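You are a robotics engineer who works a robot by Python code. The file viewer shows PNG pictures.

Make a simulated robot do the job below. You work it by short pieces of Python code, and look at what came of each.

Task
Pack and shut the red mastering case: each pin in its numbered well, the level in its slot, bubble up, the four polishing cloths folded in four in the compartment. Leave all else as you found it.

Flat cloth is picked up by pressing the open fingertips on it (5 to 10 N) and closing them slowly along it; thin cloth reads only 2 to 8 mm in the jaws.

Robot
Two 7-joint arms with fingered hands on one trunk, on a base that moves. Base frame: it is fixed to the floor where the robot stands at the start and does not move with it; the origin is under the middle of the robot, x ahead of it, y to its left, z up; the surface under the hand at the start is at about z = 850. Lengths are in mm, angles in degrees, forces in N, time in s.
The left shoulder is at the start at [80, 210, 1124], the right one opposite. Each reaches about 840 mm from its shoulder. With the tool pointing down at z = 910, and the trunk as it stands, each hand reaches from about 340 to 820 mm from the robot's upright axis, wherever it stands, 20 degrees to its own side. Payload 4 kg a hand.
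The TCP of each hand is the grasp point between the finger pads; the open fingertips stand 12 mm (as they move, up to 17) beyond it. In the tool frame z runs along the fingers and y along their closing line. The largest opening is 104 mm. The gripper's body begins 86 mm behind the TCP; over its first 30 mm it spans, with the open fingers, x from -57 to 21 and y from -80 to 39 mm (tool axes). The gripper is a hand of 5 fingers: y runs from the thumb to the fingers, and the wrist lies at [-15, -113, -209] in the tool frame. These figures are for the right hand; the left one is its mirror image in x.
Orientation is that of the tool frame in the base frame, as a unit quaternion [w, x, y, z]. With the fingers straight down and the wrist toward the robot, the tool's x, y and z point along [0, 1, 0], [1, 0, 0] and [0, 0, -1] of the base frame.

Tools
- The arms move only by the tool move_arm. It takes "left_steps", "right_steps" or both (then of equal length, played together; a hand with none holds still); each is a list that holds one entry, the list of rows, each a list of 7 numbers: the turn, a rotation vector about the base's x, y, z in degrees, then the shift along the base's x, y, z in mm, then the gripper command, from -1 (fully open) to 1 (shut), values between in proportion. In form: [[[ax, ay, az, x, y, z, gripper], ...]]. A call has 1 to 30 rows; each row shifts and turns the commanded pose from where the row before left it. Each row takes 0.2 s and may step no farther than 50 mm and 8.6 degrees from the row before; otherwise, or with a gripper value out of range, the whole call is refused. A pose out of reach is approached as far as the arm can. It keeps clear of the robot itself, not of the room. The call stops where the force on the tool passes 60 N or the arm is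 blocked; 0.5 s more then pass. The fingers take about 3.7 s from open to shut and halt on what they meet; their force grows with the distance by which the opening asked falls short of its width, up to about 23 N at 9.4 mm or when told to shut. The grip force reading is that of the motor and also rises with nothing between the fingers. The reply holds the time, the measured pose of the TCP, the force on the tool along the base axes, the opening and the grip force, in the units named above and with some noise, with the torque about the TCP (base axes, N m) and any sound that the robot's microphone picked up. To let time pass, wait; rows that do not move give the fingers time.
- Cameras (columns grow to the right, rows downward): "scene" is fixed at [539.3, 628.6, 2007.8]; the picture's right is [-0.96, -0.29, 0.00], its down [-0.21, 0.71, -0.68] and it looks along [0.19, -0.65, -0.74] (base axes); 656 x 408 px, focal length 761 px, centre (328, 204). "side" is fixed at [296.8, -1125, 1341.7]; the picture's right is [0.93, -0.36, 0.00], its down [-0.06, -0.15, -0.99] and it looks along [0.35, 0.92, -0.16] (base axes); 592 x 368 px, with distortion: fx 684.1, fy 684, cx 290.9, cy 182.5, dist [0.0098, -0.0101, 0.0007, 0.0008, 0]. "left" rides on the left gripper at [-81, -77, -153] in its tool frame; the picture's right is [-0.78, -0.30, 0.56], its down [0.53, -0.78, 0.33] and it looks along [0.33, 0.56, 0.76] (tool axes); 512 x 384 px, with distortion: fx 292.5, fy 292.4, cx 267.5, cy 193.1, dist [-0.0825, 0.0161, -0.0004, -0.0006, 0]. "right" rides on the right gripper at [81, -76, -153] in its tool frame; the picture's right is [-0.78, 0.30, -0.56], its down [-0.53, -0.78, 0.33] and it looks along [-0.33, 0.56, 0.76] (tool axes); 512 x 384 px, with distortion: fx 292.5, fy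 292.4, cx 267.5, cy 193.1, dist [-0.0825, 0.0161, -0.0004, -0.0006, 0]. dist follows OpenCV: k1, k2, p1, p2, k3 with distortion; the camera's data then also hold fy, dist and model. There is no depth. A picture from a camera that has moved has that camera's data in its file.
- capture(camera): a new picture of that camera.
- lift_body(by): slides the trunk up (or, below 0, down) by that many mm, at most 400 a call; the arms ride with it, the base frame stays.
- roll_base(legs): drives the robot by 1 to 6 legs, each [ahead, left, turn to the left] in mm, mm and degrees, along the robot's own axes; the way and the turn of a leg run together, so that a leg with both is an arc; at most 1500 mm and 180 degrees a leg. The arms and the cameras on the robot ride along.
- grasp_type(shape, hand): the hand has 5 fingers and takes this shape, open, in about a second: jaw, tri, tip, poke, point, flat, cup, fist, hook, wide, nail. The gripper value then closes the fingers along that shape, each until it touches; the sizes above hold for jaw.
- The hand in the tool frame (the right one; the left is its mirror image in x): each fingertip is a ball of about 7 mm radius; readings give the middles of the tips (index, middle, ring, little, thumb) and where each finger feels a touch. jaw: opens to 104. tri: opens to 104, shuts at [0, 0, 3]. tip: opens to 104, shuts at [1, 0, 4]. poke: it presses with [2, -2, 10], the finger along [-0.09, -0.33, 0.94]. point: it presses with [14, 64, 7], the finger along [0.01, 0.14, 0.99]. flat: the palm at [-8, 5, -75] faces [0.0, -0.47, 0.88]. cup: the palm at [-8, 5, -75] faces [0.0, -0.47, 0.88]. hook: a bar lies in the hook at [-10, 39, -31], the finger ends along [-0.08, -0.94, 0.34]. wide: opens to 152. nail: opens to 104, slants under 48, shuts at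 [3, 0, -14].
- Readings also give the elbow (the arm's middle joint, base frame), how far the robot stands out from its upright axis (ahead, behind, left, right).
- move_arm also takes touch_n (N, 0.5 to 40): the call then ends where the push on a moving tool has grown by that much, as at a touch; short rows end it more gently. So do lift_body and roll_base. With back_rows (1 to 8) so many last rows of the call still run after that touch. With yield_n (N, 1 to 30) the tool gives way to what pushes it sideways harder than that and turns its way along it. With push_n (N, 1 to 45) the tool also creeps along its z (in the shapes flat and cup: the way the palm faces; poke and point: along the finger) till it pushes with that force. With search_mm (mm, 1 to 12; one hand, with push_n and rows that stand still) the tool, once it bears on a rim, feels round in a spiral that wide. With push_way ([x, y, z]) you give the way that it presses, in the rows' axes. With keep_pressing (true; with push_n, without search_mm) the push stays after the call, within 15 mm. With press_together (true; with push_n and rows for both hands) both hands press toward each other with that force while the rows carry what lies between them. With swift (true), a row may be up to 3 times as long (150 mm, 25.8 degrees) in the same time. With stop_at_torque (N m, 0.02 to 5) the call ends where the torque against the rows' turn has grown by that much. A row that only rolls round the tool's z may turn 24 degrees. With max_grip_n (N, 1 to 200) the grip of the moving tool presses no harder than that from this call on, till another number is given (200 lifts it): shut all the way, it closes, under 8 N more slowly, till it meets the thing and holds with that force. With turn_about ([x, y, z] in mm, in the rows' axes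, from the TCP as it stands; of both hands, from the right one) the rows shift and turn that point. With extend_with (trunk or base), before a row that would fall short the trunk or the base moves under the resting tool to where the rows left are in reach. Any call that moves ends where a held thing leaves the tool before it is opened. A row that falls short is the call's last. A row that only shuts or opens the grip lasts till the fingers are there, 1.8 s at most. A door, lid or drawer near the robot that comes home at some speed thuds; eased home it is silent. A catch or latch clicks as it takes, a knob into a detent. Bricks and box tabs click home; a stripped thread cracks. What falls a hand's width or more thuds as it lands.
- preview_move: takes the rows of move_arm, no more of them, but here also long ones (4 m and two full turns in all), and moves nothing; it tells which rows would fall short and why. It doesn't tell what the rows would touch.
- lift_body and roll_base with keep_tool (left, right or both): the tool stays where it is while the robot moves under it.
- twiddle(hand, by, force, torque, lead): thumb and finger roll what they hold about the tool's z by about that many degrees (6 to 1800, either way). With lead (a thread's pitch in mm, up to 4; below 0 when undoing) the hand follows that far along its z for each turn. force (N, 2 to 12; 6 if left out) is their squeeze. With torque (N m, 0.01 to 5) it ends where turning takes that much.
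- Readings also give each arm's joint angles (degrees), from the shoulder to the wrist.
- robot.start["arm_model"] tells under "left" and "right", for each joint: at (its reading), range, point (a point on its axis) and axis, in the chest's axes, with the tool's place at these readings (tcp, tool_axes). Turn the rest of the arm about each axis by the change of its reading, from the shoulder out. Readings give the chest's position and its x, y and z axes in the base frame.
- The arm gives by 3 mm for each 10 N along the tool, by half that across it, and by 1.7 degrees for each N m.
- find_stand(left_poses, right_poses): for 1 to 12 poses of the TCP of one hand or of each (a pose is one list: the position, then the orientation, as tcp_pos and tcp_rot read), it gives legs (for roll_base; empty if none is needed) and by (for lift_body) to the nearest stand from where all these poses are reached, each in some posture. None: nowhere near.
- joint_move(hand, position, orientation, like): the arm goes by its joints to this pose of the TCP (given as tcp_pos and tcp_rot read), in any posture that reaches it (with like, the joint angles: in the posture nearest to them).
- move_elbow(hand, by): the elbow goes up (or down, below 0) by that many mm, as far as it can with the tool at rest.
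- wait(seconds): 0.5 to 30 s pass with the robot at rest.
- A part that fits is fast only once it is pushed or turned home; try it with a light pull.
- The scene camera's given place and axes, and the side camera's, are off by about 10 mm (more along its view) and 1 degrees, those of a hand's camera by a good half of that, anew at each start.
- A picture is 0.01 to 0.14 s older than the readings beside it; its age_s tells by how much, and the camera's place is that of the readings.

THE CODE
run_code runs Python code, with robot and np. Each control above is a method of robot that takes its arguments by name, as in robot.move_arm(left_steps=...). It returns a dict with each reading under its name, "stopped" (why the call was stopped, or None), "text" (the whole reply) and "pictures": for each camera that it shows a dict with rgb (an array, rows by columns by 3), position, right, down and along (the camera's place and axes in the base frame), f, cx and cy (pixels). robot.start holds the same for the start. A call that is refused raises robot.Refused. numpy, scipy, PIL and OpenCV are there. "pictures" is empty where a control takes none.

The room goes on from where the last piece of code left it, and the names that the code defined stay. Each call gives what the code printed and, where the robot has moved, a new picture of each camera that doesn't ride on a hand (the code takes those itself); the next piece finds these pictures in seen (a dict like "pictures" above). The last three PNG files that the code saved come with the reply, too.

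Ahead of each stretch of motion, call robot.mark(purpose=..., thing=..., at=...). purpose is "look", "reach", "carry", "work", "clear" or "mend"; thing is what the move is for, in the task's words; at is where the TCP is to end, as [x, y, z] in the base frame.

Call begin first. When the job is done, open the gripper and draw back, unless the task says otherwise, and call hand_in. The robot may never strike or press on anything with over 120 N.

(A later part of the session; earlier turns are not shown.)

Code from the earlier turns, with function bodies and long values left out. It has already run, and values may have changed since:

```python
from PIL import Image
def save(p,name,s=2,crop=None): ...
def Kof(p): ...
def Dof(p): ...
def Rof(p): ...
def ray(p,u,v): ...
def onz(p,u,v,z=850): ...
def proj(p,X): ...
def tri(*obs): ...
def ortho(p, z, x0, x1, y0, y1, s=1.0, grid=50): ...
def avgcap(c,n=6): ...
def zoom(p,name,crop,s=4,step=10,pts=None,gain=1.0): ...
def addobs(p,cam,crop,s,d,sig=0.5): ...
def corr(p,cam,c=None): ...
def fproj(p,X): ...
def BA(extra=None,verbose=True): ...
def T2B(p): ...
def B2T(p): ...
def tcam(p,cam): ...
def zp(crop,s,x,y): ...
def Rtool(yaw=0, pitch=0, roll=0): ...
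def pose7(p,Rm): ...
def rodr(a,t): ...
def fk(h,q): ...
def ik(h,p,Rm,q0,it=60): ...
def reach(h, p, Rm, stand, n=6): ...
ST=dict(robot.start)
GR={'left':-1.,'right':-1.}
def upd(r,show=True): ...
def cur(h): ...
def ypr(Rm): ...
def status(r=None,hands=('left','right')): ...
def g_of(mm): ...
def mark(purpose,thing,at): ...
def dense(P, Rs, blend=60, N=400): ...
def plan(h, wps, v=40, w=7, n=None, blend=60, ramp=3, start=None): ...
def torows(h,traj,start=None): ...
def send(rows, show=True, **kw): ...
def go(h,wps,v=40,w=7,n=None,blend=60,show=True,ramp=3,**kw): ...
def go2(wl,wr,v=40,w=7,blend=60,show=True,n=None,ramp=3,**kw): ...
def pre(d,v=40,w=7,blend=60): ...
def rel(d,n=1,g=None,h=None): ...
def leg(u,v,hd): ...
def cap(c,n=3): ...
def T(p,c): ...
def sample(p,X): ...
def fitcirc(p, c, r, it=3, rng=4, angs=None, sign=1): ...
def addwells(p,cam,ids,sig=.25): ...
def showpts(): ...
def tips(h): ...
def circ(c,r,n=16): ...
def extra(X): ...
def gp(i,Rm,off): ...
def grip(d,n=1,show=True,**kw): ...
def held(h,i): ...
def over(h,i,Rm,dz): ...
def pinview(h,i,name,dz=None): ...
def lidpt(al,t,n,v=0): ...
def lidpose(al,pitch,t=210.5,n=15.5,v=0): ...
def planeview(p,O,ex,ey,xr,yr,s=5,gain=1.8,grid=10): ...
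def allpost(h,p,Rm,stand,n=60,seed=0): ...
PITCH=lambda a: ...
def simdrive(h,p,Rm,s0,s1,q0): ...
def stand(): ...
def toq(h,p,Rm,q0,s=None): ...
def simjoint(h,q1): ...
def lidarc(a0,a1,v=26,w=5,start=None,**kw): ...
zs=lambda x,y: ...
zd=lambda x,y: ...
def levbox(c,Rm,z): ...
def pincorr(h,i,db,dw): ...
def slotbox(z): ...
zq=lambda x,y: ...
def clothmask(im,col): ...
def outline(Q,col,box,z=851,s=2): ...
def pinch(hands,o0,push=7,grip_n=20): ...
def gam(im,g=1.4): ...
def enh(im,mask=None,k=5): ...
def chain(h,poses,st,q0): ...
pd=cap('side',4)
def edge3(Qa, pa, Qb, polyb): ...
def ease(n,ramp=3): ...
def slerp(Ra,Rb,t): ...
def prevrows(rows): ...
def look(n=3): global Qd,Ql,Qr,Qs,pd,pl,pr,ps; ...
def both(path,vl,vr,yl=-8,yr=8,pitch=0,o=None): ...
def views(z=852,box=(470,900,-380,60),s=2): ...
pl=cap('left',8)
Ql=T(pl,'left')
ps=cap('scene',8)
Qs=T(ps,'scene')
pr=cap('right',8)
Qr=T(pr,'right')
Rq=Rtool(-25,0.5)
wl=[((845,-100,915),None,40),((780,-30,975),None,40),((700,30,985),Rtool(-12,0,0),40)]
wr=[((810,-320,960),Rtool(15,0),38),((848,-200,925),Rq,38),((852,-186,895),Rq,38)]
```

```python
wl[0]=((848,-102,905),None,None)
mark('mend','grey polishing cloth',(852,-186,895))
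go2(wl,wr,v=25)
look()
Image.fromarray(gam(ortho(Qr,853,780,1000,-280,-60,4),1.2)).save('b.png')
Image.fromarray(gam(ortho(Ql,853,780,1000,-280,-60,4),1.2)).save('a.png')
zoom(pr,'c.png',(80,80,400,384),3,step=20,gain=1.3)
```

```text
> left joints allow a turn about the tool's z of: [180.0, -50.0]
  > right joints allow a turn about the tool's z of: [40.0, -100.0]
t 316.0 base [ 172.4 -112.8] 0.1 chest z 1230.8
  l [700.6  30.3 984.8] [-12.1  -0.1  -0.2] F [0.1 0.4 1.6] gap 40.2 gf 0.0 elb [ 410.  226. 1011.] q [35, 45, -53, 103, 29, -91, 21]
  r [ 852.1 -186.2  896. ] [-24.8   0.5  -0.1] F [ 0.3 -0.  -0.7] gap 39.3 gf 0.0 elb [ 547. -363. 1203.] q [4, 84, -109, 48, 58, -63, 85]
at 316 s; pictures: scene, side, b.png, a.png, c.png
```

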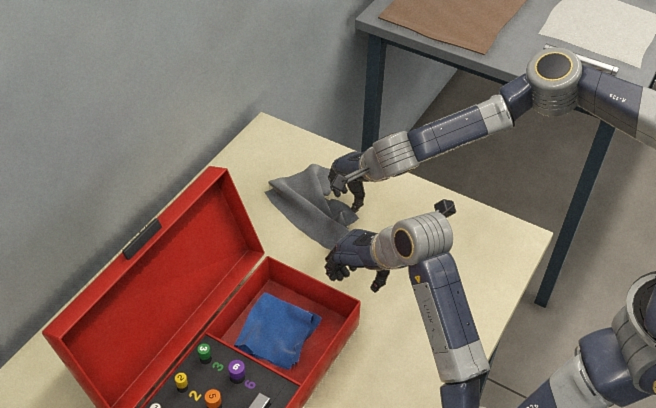

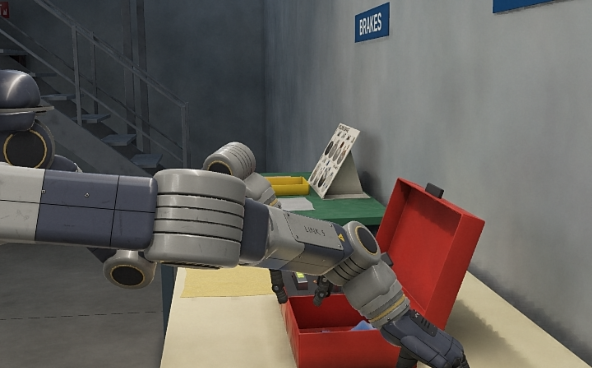

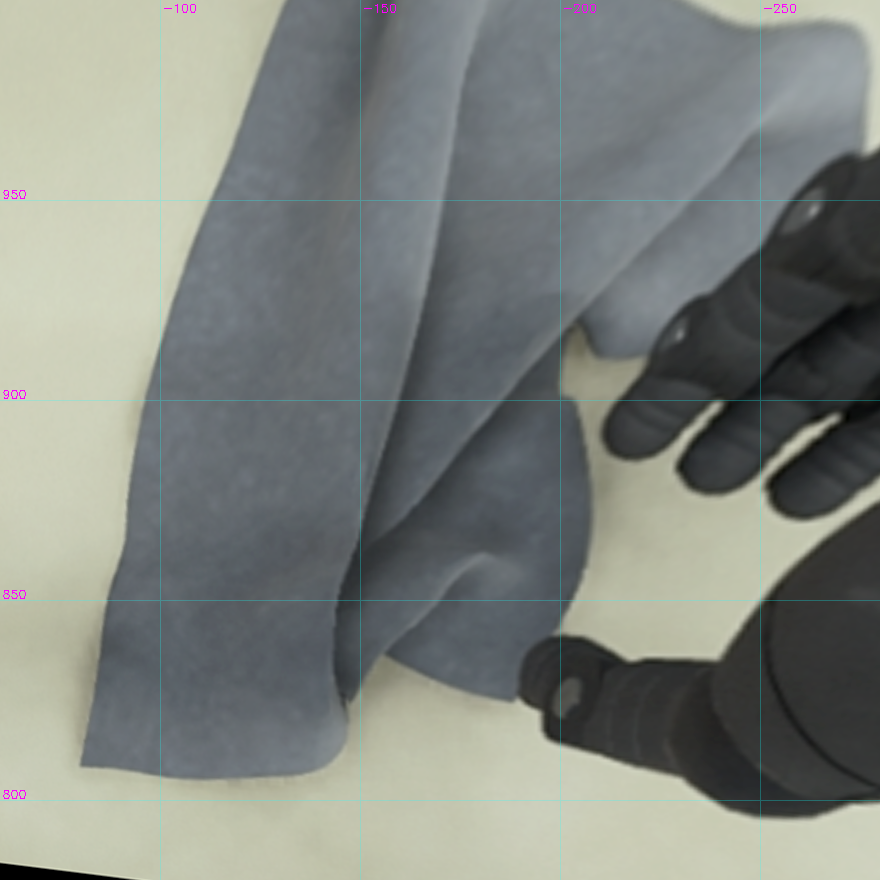

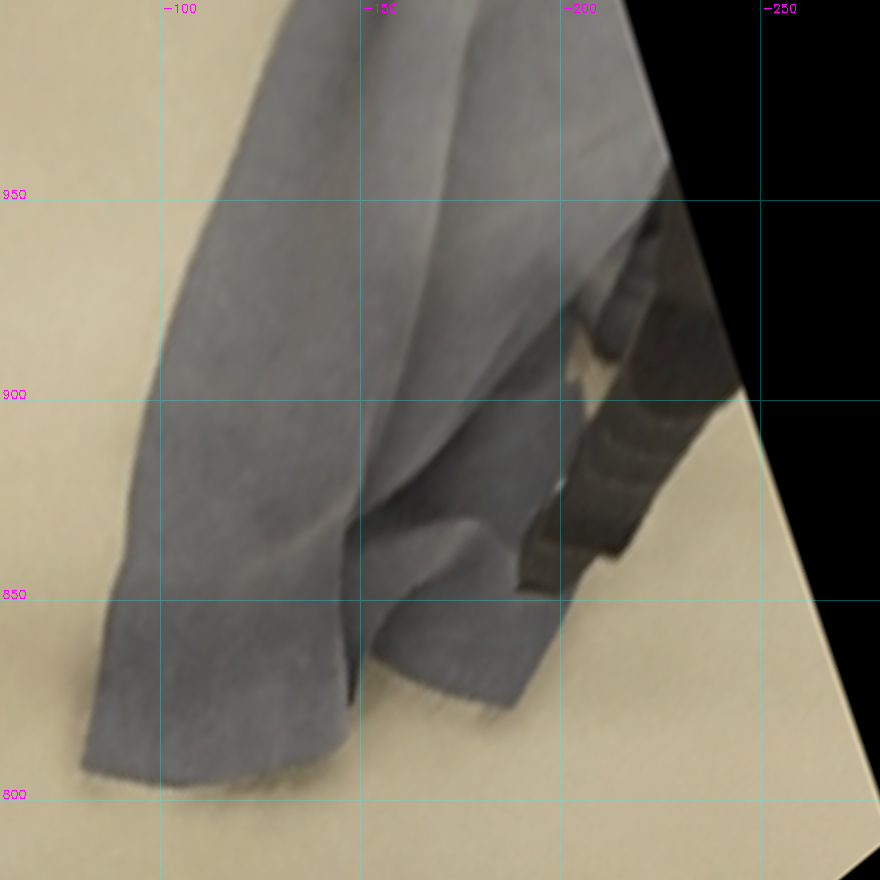

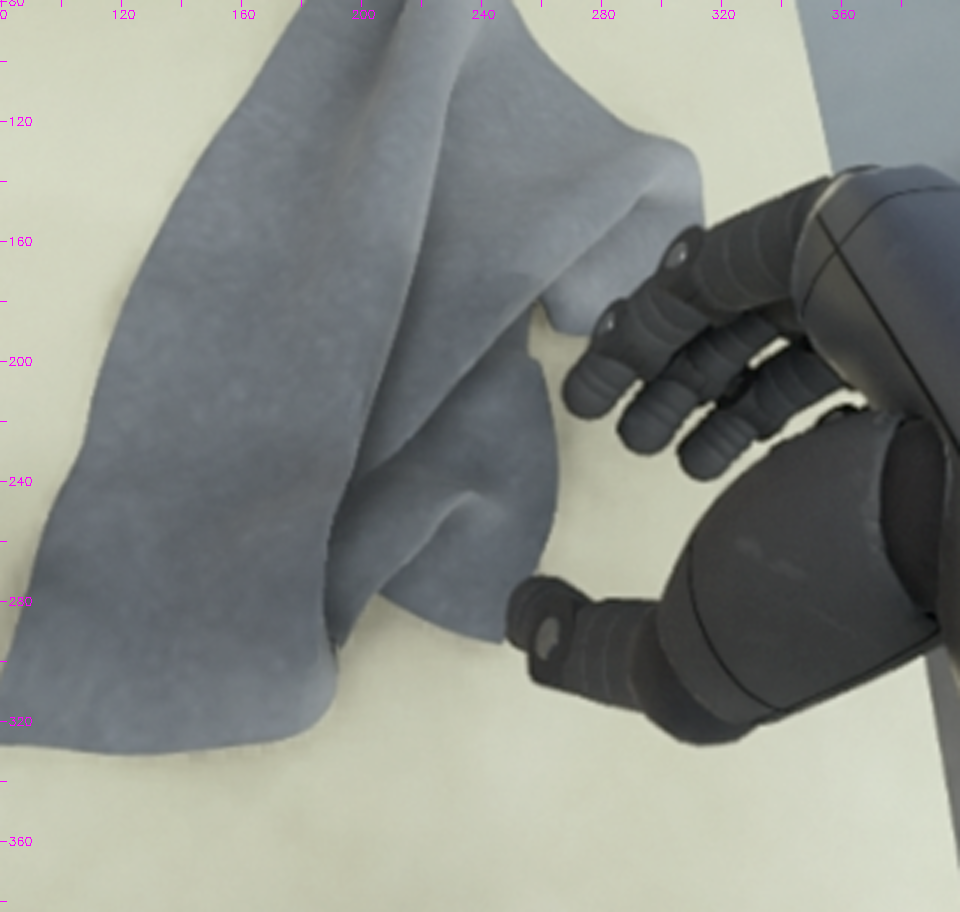

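```python
def feel(r,h):
    print('  tips',r.get(h+'_fingertips'),'touch',r.get(h+'_touch'),'torque(tool)',np.round(cur(h)[1].T@B2T(r[h+'_ft_torque']),3),'mean F',r.get(h+'_mean force'))
r=go('right',[((852,-185,866),Rq,38)],v=15,show=False);feel(r,'right')
mark('work','grey polishing cloth',(852,-185,860))
r=send({'right':[[0]*6+[GR['right']]]*7},push_n=6);feel(r,'right')
pr=cap('right');zoom(pr,'c.png',(160,140,380,340),4,step=20,gain=1.3)
```

```text
tips [[6.4, 25.9, 4.4], [-10.6, 26.1, 3.7], [-26.7, 26.3, 0.2], [-43.6, 28.8, -12.4], [0.8, -26.3, 2.5]] touch None torque(tool) [-0.1 -0.2  0.2] mean F None
  > right_touch: [-, -, -, -, [3.0, -29.9, 12.1]]
  > right joints allow a turn about the tool's z of: [30.0, -50.0]
t 319.2 base [ 172.4 -112.8] 0.1 chest z 1230.8
  l [699.5  30.  985.2] [-12.1  -0.   -0.3] F [0.5 0.1 2.1] gap 40.2 gf 0.1 elb [ 410.  226. 1011.] q [35, 45, -53, 103, 29, -91, 21]
  r [ 852.2 -184.5  862.1] [-24.8   0.4   0.1] F [-0.5 -1.3  4.2] gap 38.6 gf 0.0 elb [ 546. -353. 1180.] q [2, 79, -109, 43, 56, -60, 85]
  tips [[6.4, 25.9, 4.4], [-10.6, 26.1, 3.7], [-26.7, 26.3, 0.2], [-43.6, 28.8, -12.4], [-0.3, -27.6, 2.8]] touch [None, None, None, None, [3.0, -29.9, 12.1]] torque(tool) [-0.1  0.1 -0.2] mean F [-0.6, -0.72, 4.65]
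at 319 s; pictures: scene, side, c.png
```

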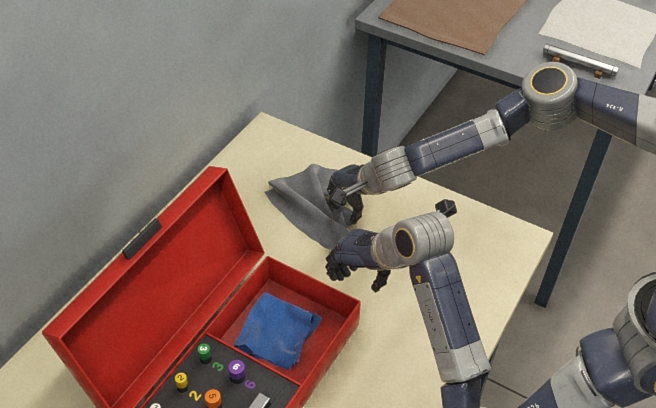

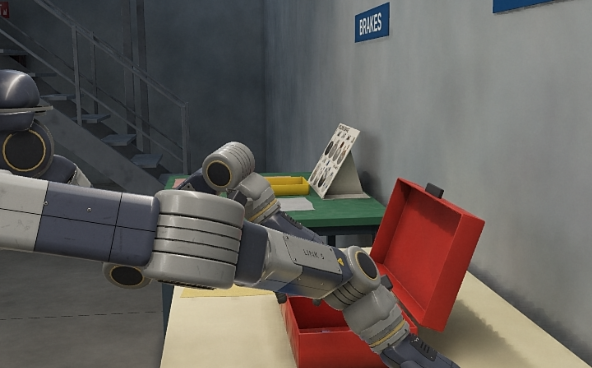

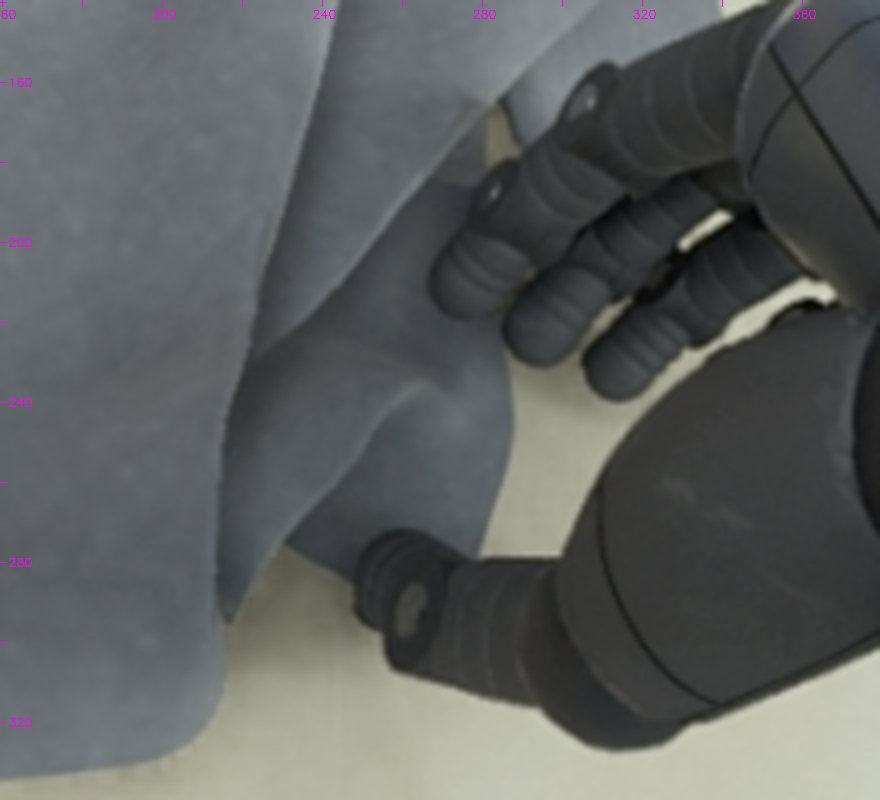

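```python
send({'right':rel((0,0,5),1,h='right')+rel((10,-3.5,0),2,h='right')+rel((0,0,-3),1,h='right')},show=False)
r=send({'right':[[0]*6+[GR['right']]]*6},push_n=6);feel(r,'right')
r=send({'right':[[0]*6+[g_of(o)] for o in (34,30,26,22)]},push_n=6,max_grip_n=15);feel(r,'right')
pr=cap('right');zoom(pr,'c.png',(160,140,380,340),4,step=20,gain=1.3)
```

```text
> right_touch: [-, -, -, -, [4.7, -31.0, 11.4]]
  > right joints allow a turn about the tool's z of: [30.0, -50.0]
t 321.7 base [ 172.4 -112.8] 0.1 chest z 1230.8
  l [699.7  30.  985.1] [-12.1  -0.   -0.3] F [0.3 0.8 2. ] gap 40.2 gf 0.0 elb [ 410.  226. 1011.] q [35, 45, -53, 103, 29, -91, 21]
  r [ 861.6 -187.3  862.2] [-24.8   0.3   0. ] F [-1.7 -0.7  5.8] gap 38.2 gf 0.0 elb [ 546. -349. 1177.] q [1, 79, -108, 40, 56, -59, 83]
  tips [[6.4, 25.9, 4.4], [-10.6, 26.1, 3.7], [-26.7, 26.3, 0.2], [-43.6, 28.8, -12.4], [-0.3, -27.6, 2.8]] touch [None, None, None, None, [4.7, -31.0, 11.4]] torque(tool) [ 0.1 -0.  -0.1] mean F [-1.37, -0.1, 5.83]
  > right_touch: [-, [-6.9, 15.4, 11.2], -, -, -]
  > right joints allow a turn about the tool's z of: [30.0, -50.0]
t 323.8 base [ 172.4 -112.8] 0.1 chest z 1230.8
  l [699.8  30.  985.2] [-12.1  -0.   -0.3] F [0.2 0.8 2. ] gap 40.2 gf 0.0 elb [ 410.  226. 1011.] q [35, 45, -53, 103, 29, -91, 21]
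  r [ 863.  -188.5  861. ] [-24.8   0.7  -0.1] F [ 0.4 -1.6  5.9] gap 20.0 gf 2.8 elb [ 545. -348. 1177.] q [1, 78, -108, 40, 56, -59, 83]
  tips [[5.6, 14.3, 3.4], [-10.5, 18.5, 3.3], [-27.7, 13.9, 0.6], [-42.7, 15.8, -12.3], [0.3, -9.4, 0.6]] touch [None, [-6.9, 15.4, 11.2], None, None, None] torque(tool) [-0.1 -0.1  0. ] mean F [-0.36, -1.2, 5.56]
at 324 s; pictures: scene, side, c.png
```

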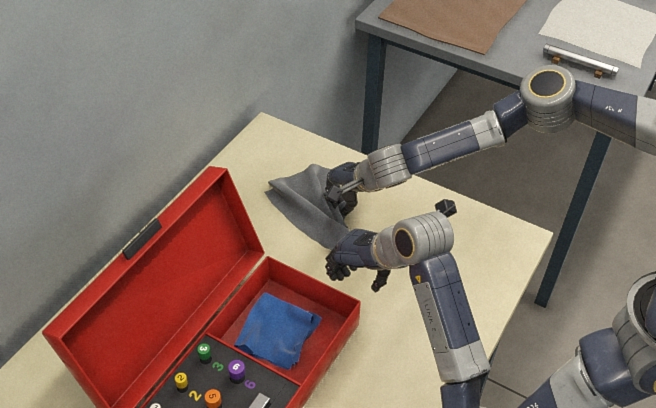

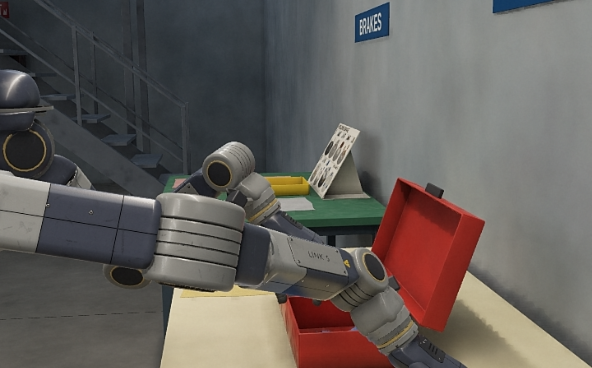

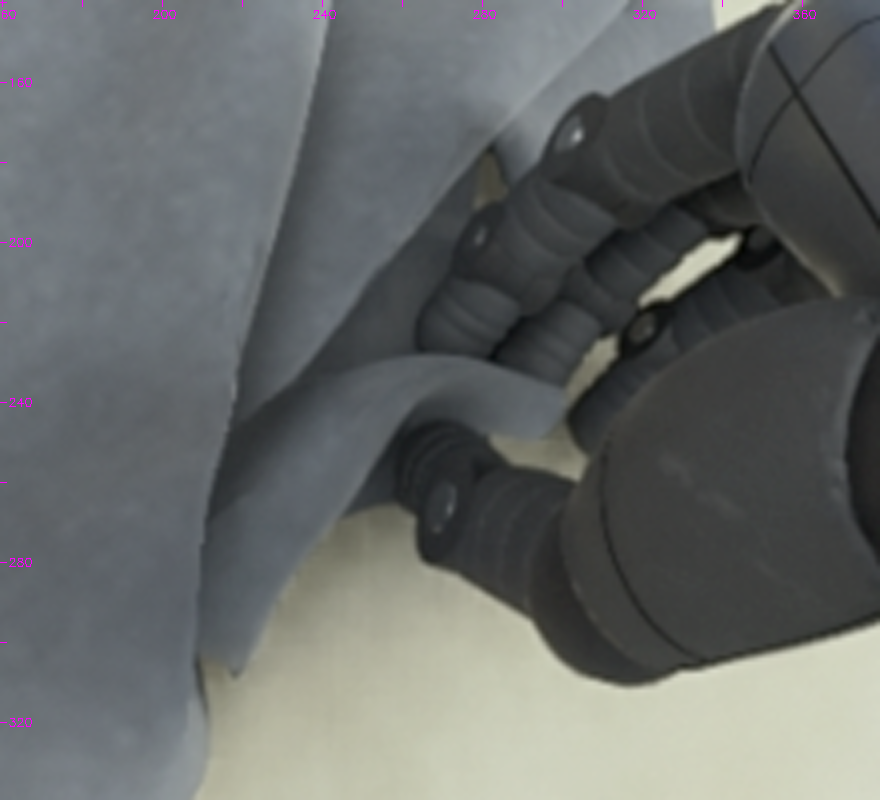

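```python
r=send({'right':[[0]*6+[g] for g in [g_of(o) for o in (17,13,9)]+[1.]*2]},push_n=5,max_grip_n=15);feel(r,'right')
mark('carry','grey polishing cloth',(855,-195,890))
r=send({'right':rel((-4,-2,30),4,h='right')});feel(r,'right')
pr=cap('right');zoom(pr,'c.png',(160,140,380,340),4,step=20,gain=1.3)
```

```text
> right joints allow a turn about the tool's z of: [30.0, -50.0]
t 325.6 base [ 172.4 -112.8] 0.1 chest z 1230.9
  l [699.5  29.9 985.5] [-12.1  -0.   -0.3] F [0.2 0.8 2. ] gap 40.2 gf 0.0 elb [ 410.  226. 1012.] q [35, 45, -53, 103, 29, -91, 21]
  r [ 862.4 -188.3  861.3] [-24.8   0.8   0. ] F [-0.9 -0.9  6.6] gap 9.9 gf 14.9 elb [ 546. -349. 1177.] q [1, 78, -108, 40, 56, -59, 83]
  tips [[5.8, 11.4, 2.2], [-10.6, 10.8, 3.0], [-27.9, 10.0, 0.4], [-41.8, 10.8, -12.2], [0.9, -2.3, -0.5]] touch None torque(tool) [-0.1 -0.1  0. ] mean F [-0.35, -1.09, 5.28]
  > right joints allow a turn about the tool's z of: [30.0, -90.0]
t 326.9 base [ 172.4 -112.8] 0.1 chest z 1230.8
  l [700.   29.9 985.2] [-12.1  -0.1  -0.2] F [-0.5  0.4  2.5] gap 40.2 gf 0.0 elb [ 410.  226. 1011.] q [35, 45, -53, 104, 29, -91, 21]
  r [ 858.2 -190.3  888.1] [-24.8   0.8   0. ] F [-0.2  1.1 -0.1] gap 6.9 gf 14.3 elb [ 546. -362. 1191.] q [4, 81, -106, 46, 56, -62, 83]
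  tips [[5.9, 10.8, 4.6], [-10.8, 9.3, 2.1], [-27.5, 6.7, 0.4], [-42.8, 9.3, -12.5], [0.9, -2.3, -0.5]] touch None torque(tool) [ 0.1 -0.1  0.1] mean F None
at 327 s; pictures: scene, side, c.png
```

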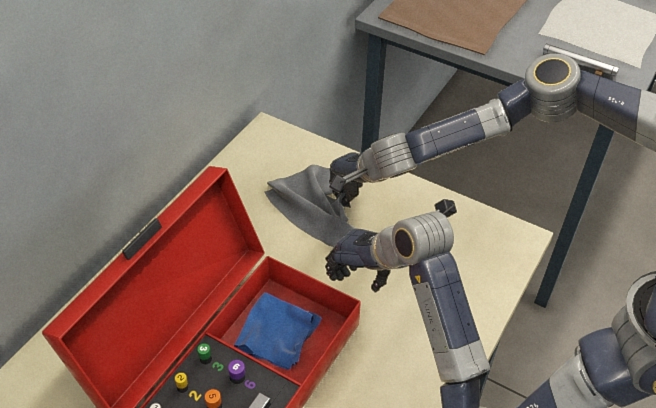

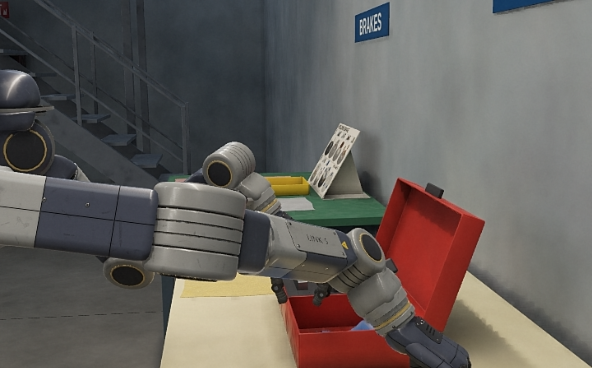

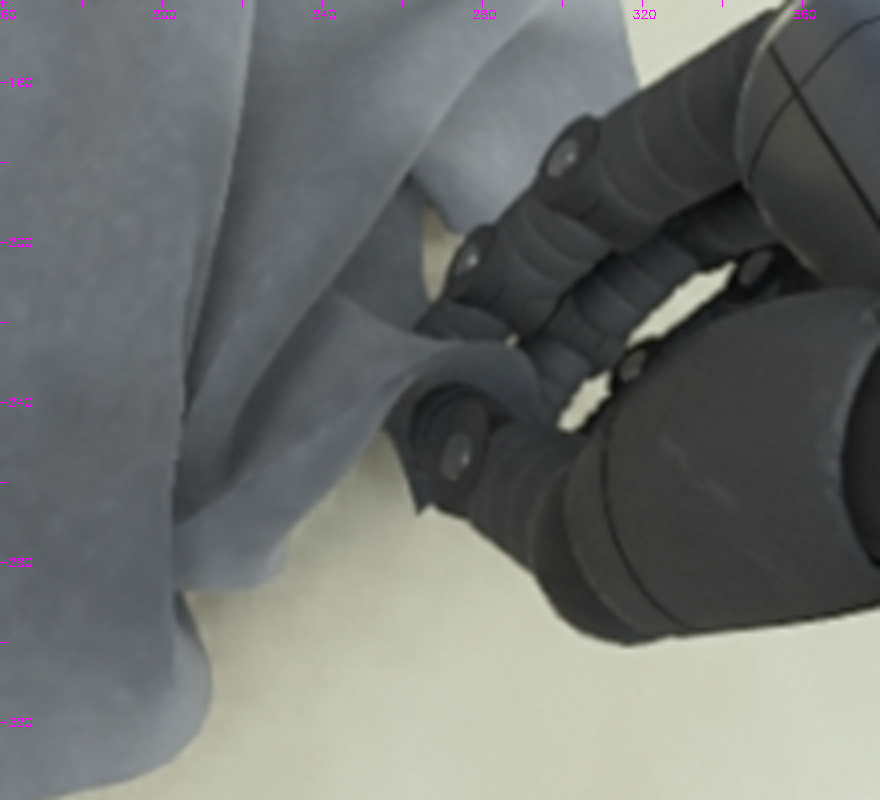

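```python
wr=[((820,-225,980),Rtool(-10,3),None),((760,-262,1075),Rtool(10,5),None)]
pre({'right':wr},v=25)
mark('carry','grey polishing cloth',(760,-262,1075))
go('right',wr,v=22)
look();look()
zoom(ps,'a.png',(300,90,500,290),5,gain=1.2)
zoom(pr,'b.png',(0,0,512,384),2,step=20,gain=1.3)
zoom(pl,'c.png',(0,0,512,384),2,step=20,gain=1.3)
```

```text
12 rows: every row is in reach
right fingertips at the last pose, as now bent (base frame): [[681.0, -440.0, 1072.0], [677.0, -457.0, 1073.0], [674.0, -473.0, 1075.0], [673.0, -488.0, 1087.0], [667.0, -444.0, 1075.0]]
  > right joints allow a turn about the tool's z of: [140.0, -130.0]
t 330.3 base [ 172.4 -112.8] 0.1 chest z 1230.3
  l [700.   29.4 985.2] [-12.1  -0.1  -0.2] F [0.9 0.2 1. ] gap 40.2 gf 0.0 elb [ 410.  226. 1011.] q [35, 45, -53, 103, 29, -91, 21]
  r [ 758.8 -262.2 1075.2] [9.5 4.7 0.4] F [ 0.5 -0.5 -0.2] gap 6.9 gf 15.1 elb [ 451. -541. 1290.] q [43, 101, -91, 93, 71, -58, 50]
at 331 s; pictures: scene, side, a.png, b.png, c.png
```

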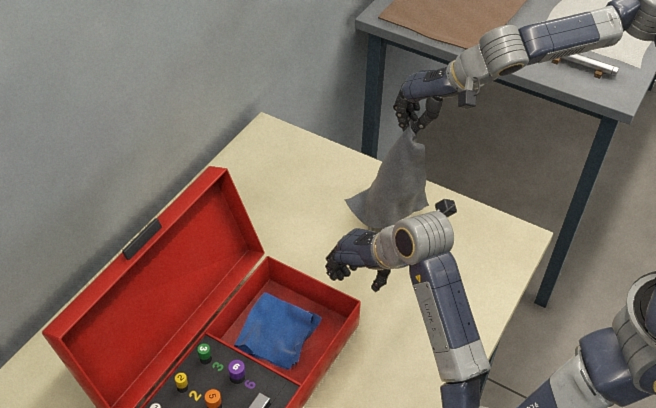

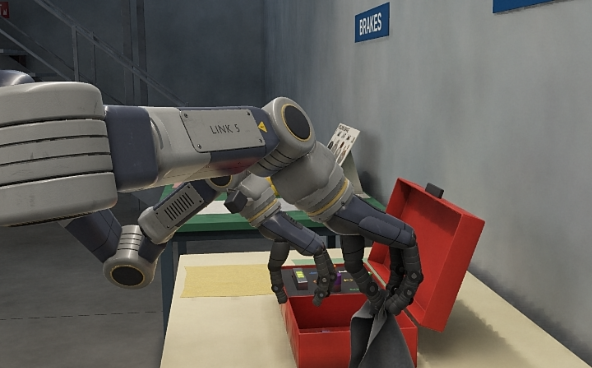

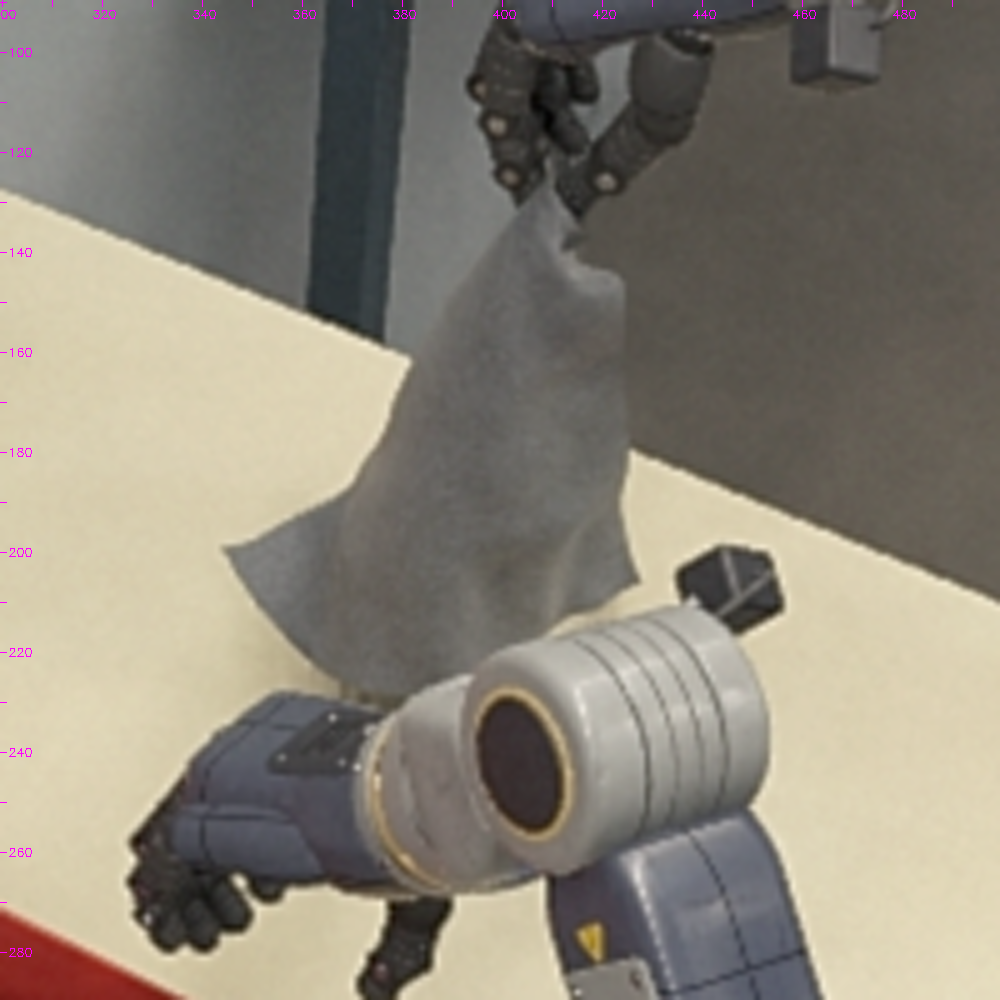

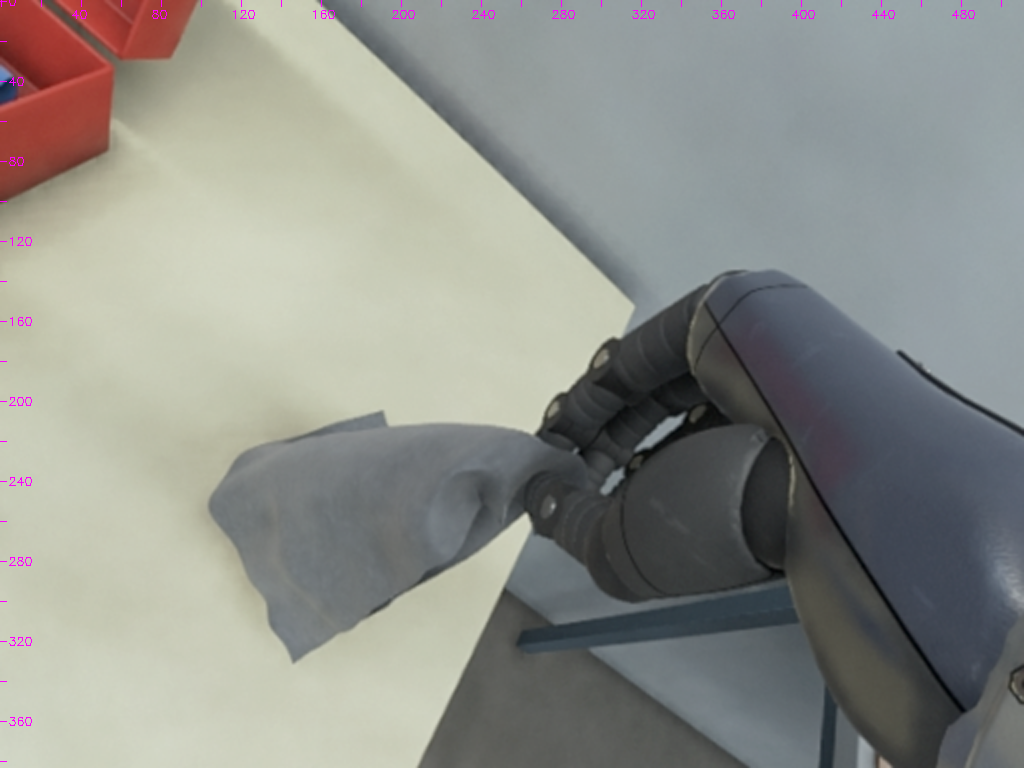

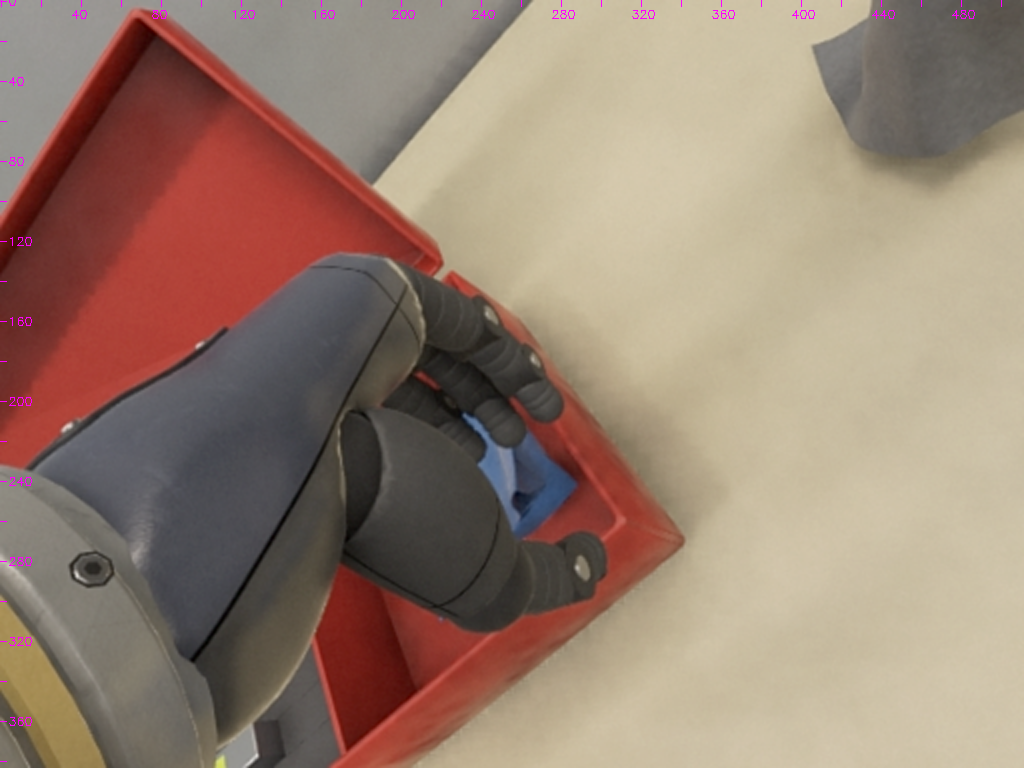

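```python
print('near',tri((Qr,146,330),(Qs,427.5,205.5)),'far',tri((Qr,191,205),(Qs,344,199),(Ql,406,23)))
vs=[(427.5,205.5),(424,195),(423.5,188),(425,180),(424.5,165),(424.5,147),(421,143)]
for p in [(165,318),(180,310),(195,298),(212,288),(235,276)]: print('up edge',edge3(Qr,p,Qs,vs))
bs=[(427.5,205.5),(418,211),(410,213),(403,216),(392,222)]
for p in [(134,312),(133,298),(122,285),(117,268)]: print('low edge',edge3(Qr,p,Qs,bs))
zoom(pr,'b.png',(90,190,320,345),5,step=10,gain=1.2)
zoom(pd,'c.png',(330,270,440,368),8,step=10,gain=1.5)
```

```text
near (array([ 706.1, -258.9,  891.8]), [0.3, 0.3]) far (array([ 876.6, -219.5,  850.5]), [0.4, 0.6, 0.6])
up edge (np.float64(0.0385897106934957), array([ 719.1, -261.4,  923.6]), array([423.7, 191.4]))
up edge (np.float64(0.01926645782044965), array([ 720.5, -257.5,  971.7]), array([424.8, 175.4]))
up edge (np.float64(0.05239946975731809), array([ 723.4, -252.5, 1010.2]), array([424.5, 162.2]))
up edge (np.float64(0.03880208287454104), array([ 725.9, -250.8, 1039.3]), array([424.5, 151.2]))
up edge (np.float64(0.04073053050717133), array([ 737.5, -257.1, 1049.6]), array([421., 143.]))
low edge (np.float64(0.05860046818506797), array([ 713.8, -238.3,  892.6]), array([419.5, 210.2]))
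low edge (np.float64(0.06378315220768178), array([ 725.1, -229.6,  887.4]), array([412.3, 212.4]))
low edge (np.float64(0.0031847366180079123), array([ 726.5, -211.9,  899.4]), array([408.2, 213.8]))
low edge (np.float64(0.08159259743491631), array([ 738.3, -197.5,  893.5]), array([399.3, 218. ]))
at 331 s; pictures: b.png, c.png
```

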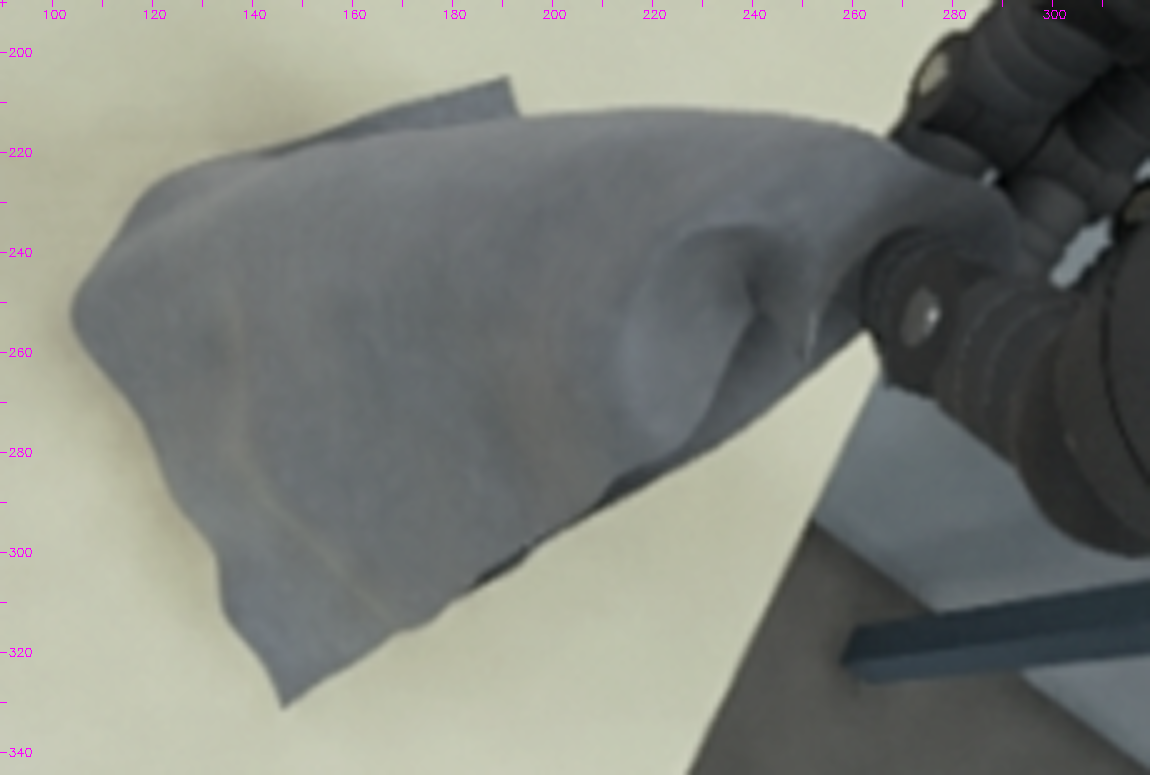

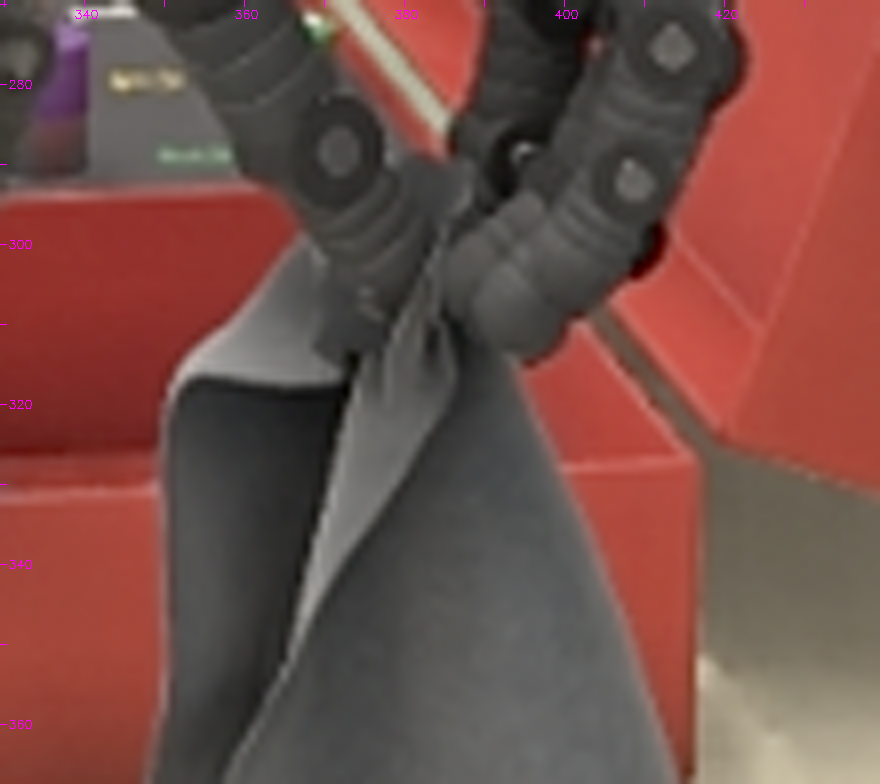

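```python
wr=[((762,-215,1085),Rtool(-20,5),None),((765,-150,1088),Rtool(-52,5),None)]
pre({'right':wr},v=20,w=6)
mark('carry','grey polishing cloth',(765,-150,1088))
go('right',wr,v=18,w=6)
look();look()
zoom(ps,'a.png',(280,110,480,310),5,gain=1.2)
zoom(pr,'b.png',(0,0,512,384),2,step=20,gain=1.3)
zoom(pl,'c.png',(0,0,512,384),2,step=20,gain=1.3)
```

```text
14 rows: every row is in reach
right fingertips at the last pose, as now bent (base frame): [[712.0, -346.0, 1084.0], [697.0, -351.0, 1086.0], [680.0, -355.0, 1088.0], [667.0, -362.0, 1100.0], [703.0, -336.0, 1087.0]]
  > right joints allow a turn about the tool's z of: [40.0, -180.0]
t 334.4 base [ 172.4 -112.8] 0.1 chest z 1230.4
  l [700.1  30.2 985.1] [-12.1  -0.   -0.3] F [0.6 0.7 1. ] gap 40.2 gf 0.0 elb [ 410.  226. 1011.] q [35, 45, -53, 104, 29, -91, 21]
  r [ 766.  -149.7 1088.3] [-51.9   5.   -0.7] F [1.9 0.9 0. ] gap 6.9 gf 14.9 elb [ 543. -327. 1300.] q [-4, 103, -99, 59, 66, -105, 108]
at 335 s; pictures: scene, side, a.png, b.png, c.png
```

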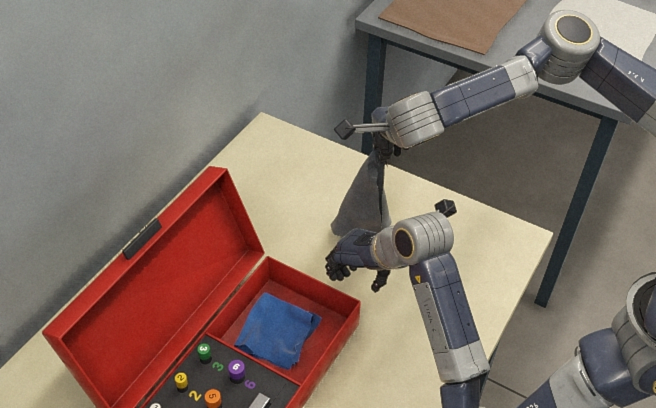

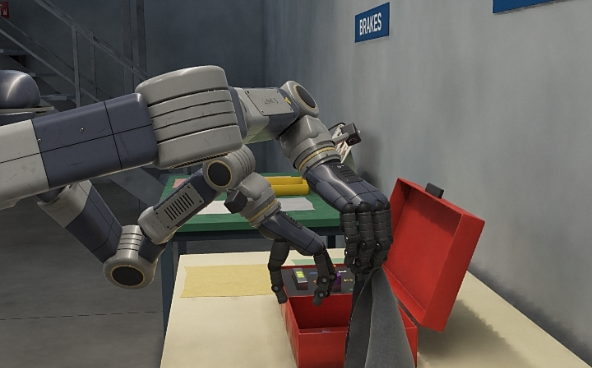

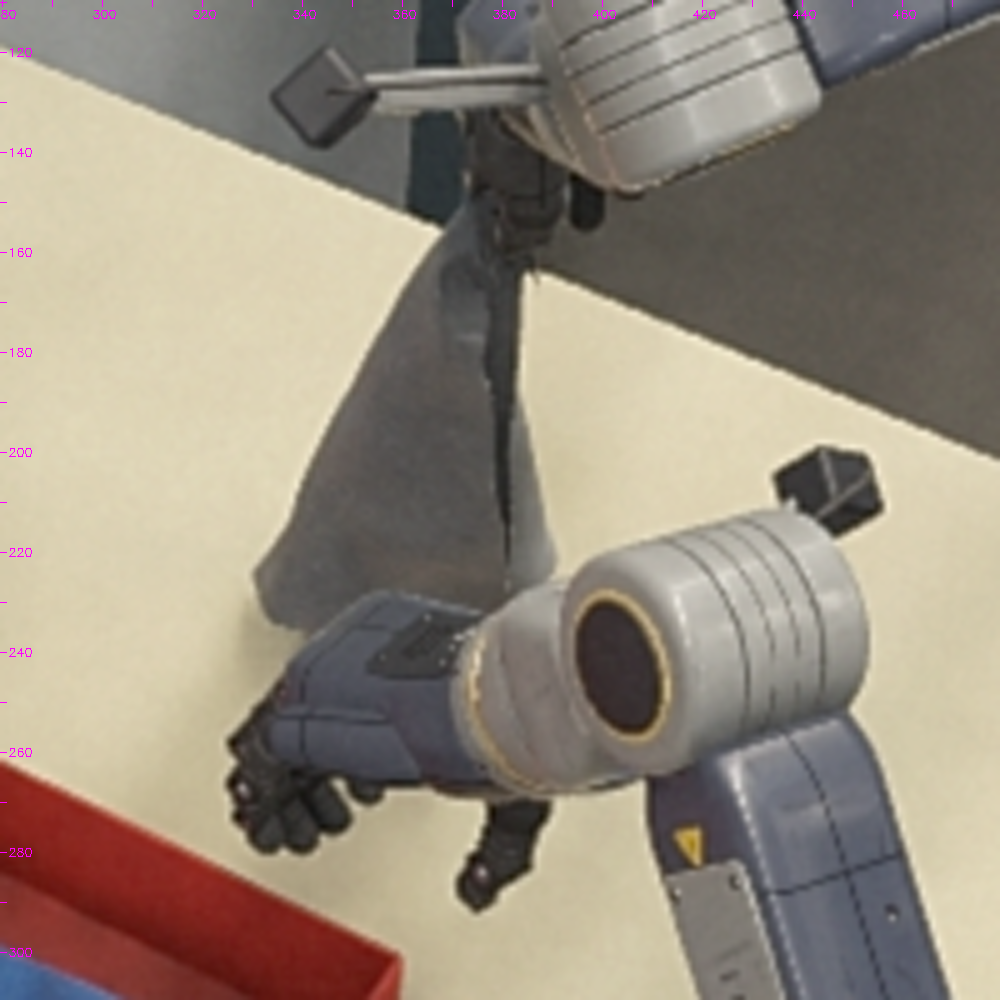

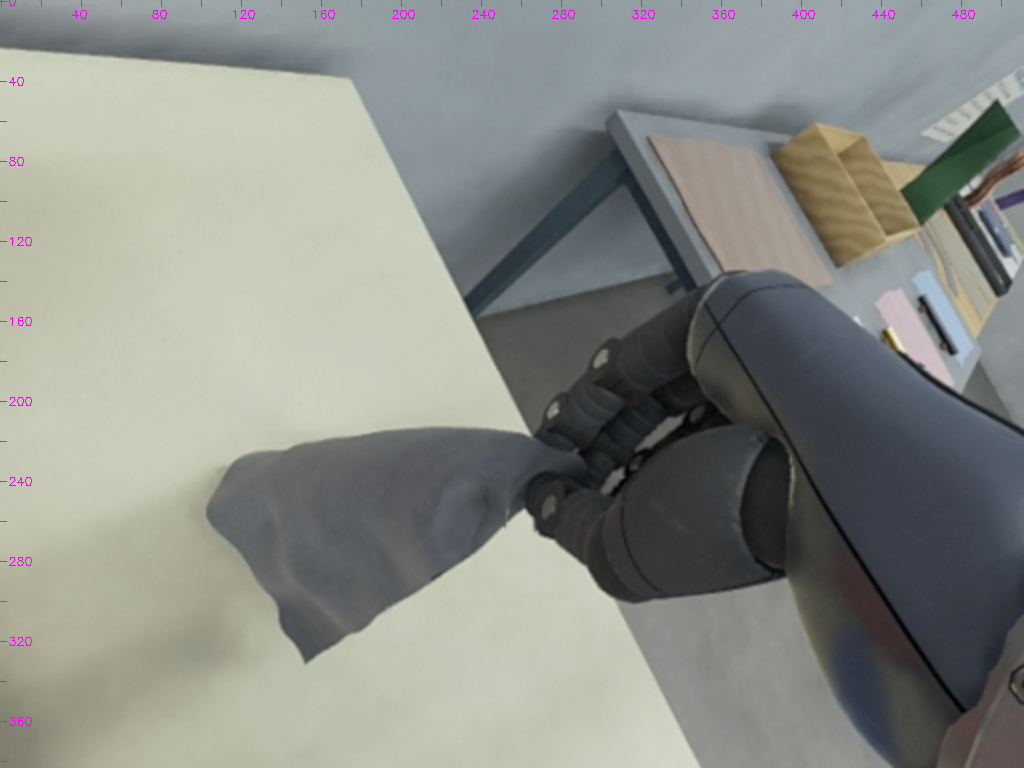

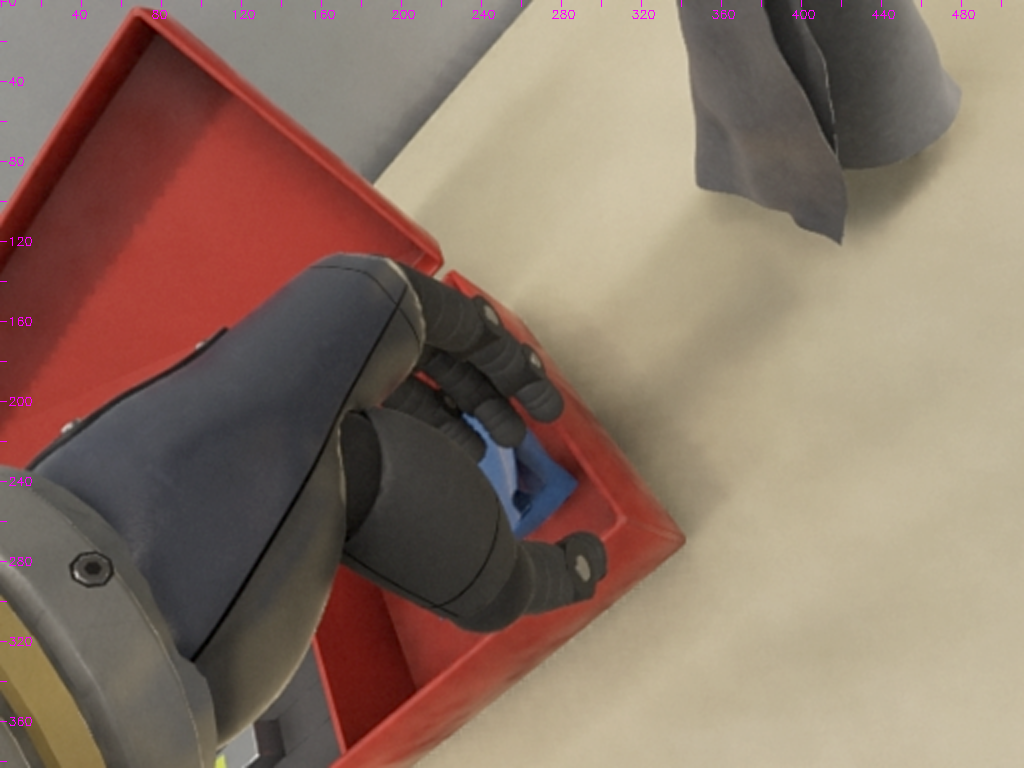

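```python
print('A',tri((Qr,153,331),(Ql,421,122)))
vs=[(421,122),(423,105),(422,88),(413,68),(398,40),(388,18),(382,0)]
for p in [(172,317),(186,310),(200,297)]: print('up edge',edge3(Qr,p,Ql,vs))
bs=[(421,122),(403,115),(394,106),(380,104),(368,97),(348,93)]
for p in [(141,313),(138,298),(128,287),(121,272),(103,256)]: print('low edge',edge3(Qr,p,Ql,bs))
bl=[(400,0),(408,20),(414,45),(417,75),(420,83)]
for p in [(383,170),(381.5,200),(381,220)]: print('B edge',edge3(Qs,p,Ql,bl))
zoom(pl,'c.png',(320,0,512,150),6,step=10,gain=1.4)
```

```text
A (array([ 737.1, -111.6,  896. ]), [0.0, 0.0])
up edge (np.float64(0.001864728801856326), array([ 743.4, -124.2,  929.7]), array([420.6,  84.9]))
up edge (np.float64(0.03504481692581658), array([ 748.4, -119.9,  981.9]), array([397.7,  39.4]))
up edge (np.float64(0.5847315417680415), array([ 755. , -122.6, 1010.8]), array([382.,   0.]))
low edge (np.float64(0.009031755549303445), array([ 760.2, -104.5,  911.1]), array([392.6, 105.8]))
low edge (np.float64(0.03717602381373335), array([ 774.3, -121.8,  856.4]), array([407.2, 116.6]))
low edge (np.float64(0.006035709479613014), array([ 790.2, -111. ,  879.9]), array([383.6, 104.5]))
low edge (np.float64(0.015232700260775158), array([ 810.1, -115.5,  860. ]), array([378.8, 103.3]))
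low edge (np.float64(0.006640070707650122), array([831.8, -99.7, 882.4]), array([349.5,  93.3]))
B edge (np.float64(26.0429979946968), array([ 768.4, -157.5, 1010.2]), array([400.,   0.]))
B edge (np.float64(0.018640396134356314), array([ 750.6, -131.1, 1000. ]), array([401.8,   4.6]))
B edge (np.float64(0.04923243826654448), array([ 745.7, -126.5,  951.7]), array([415.8,  63.5]))
at 335 s; pictures: c.png
```

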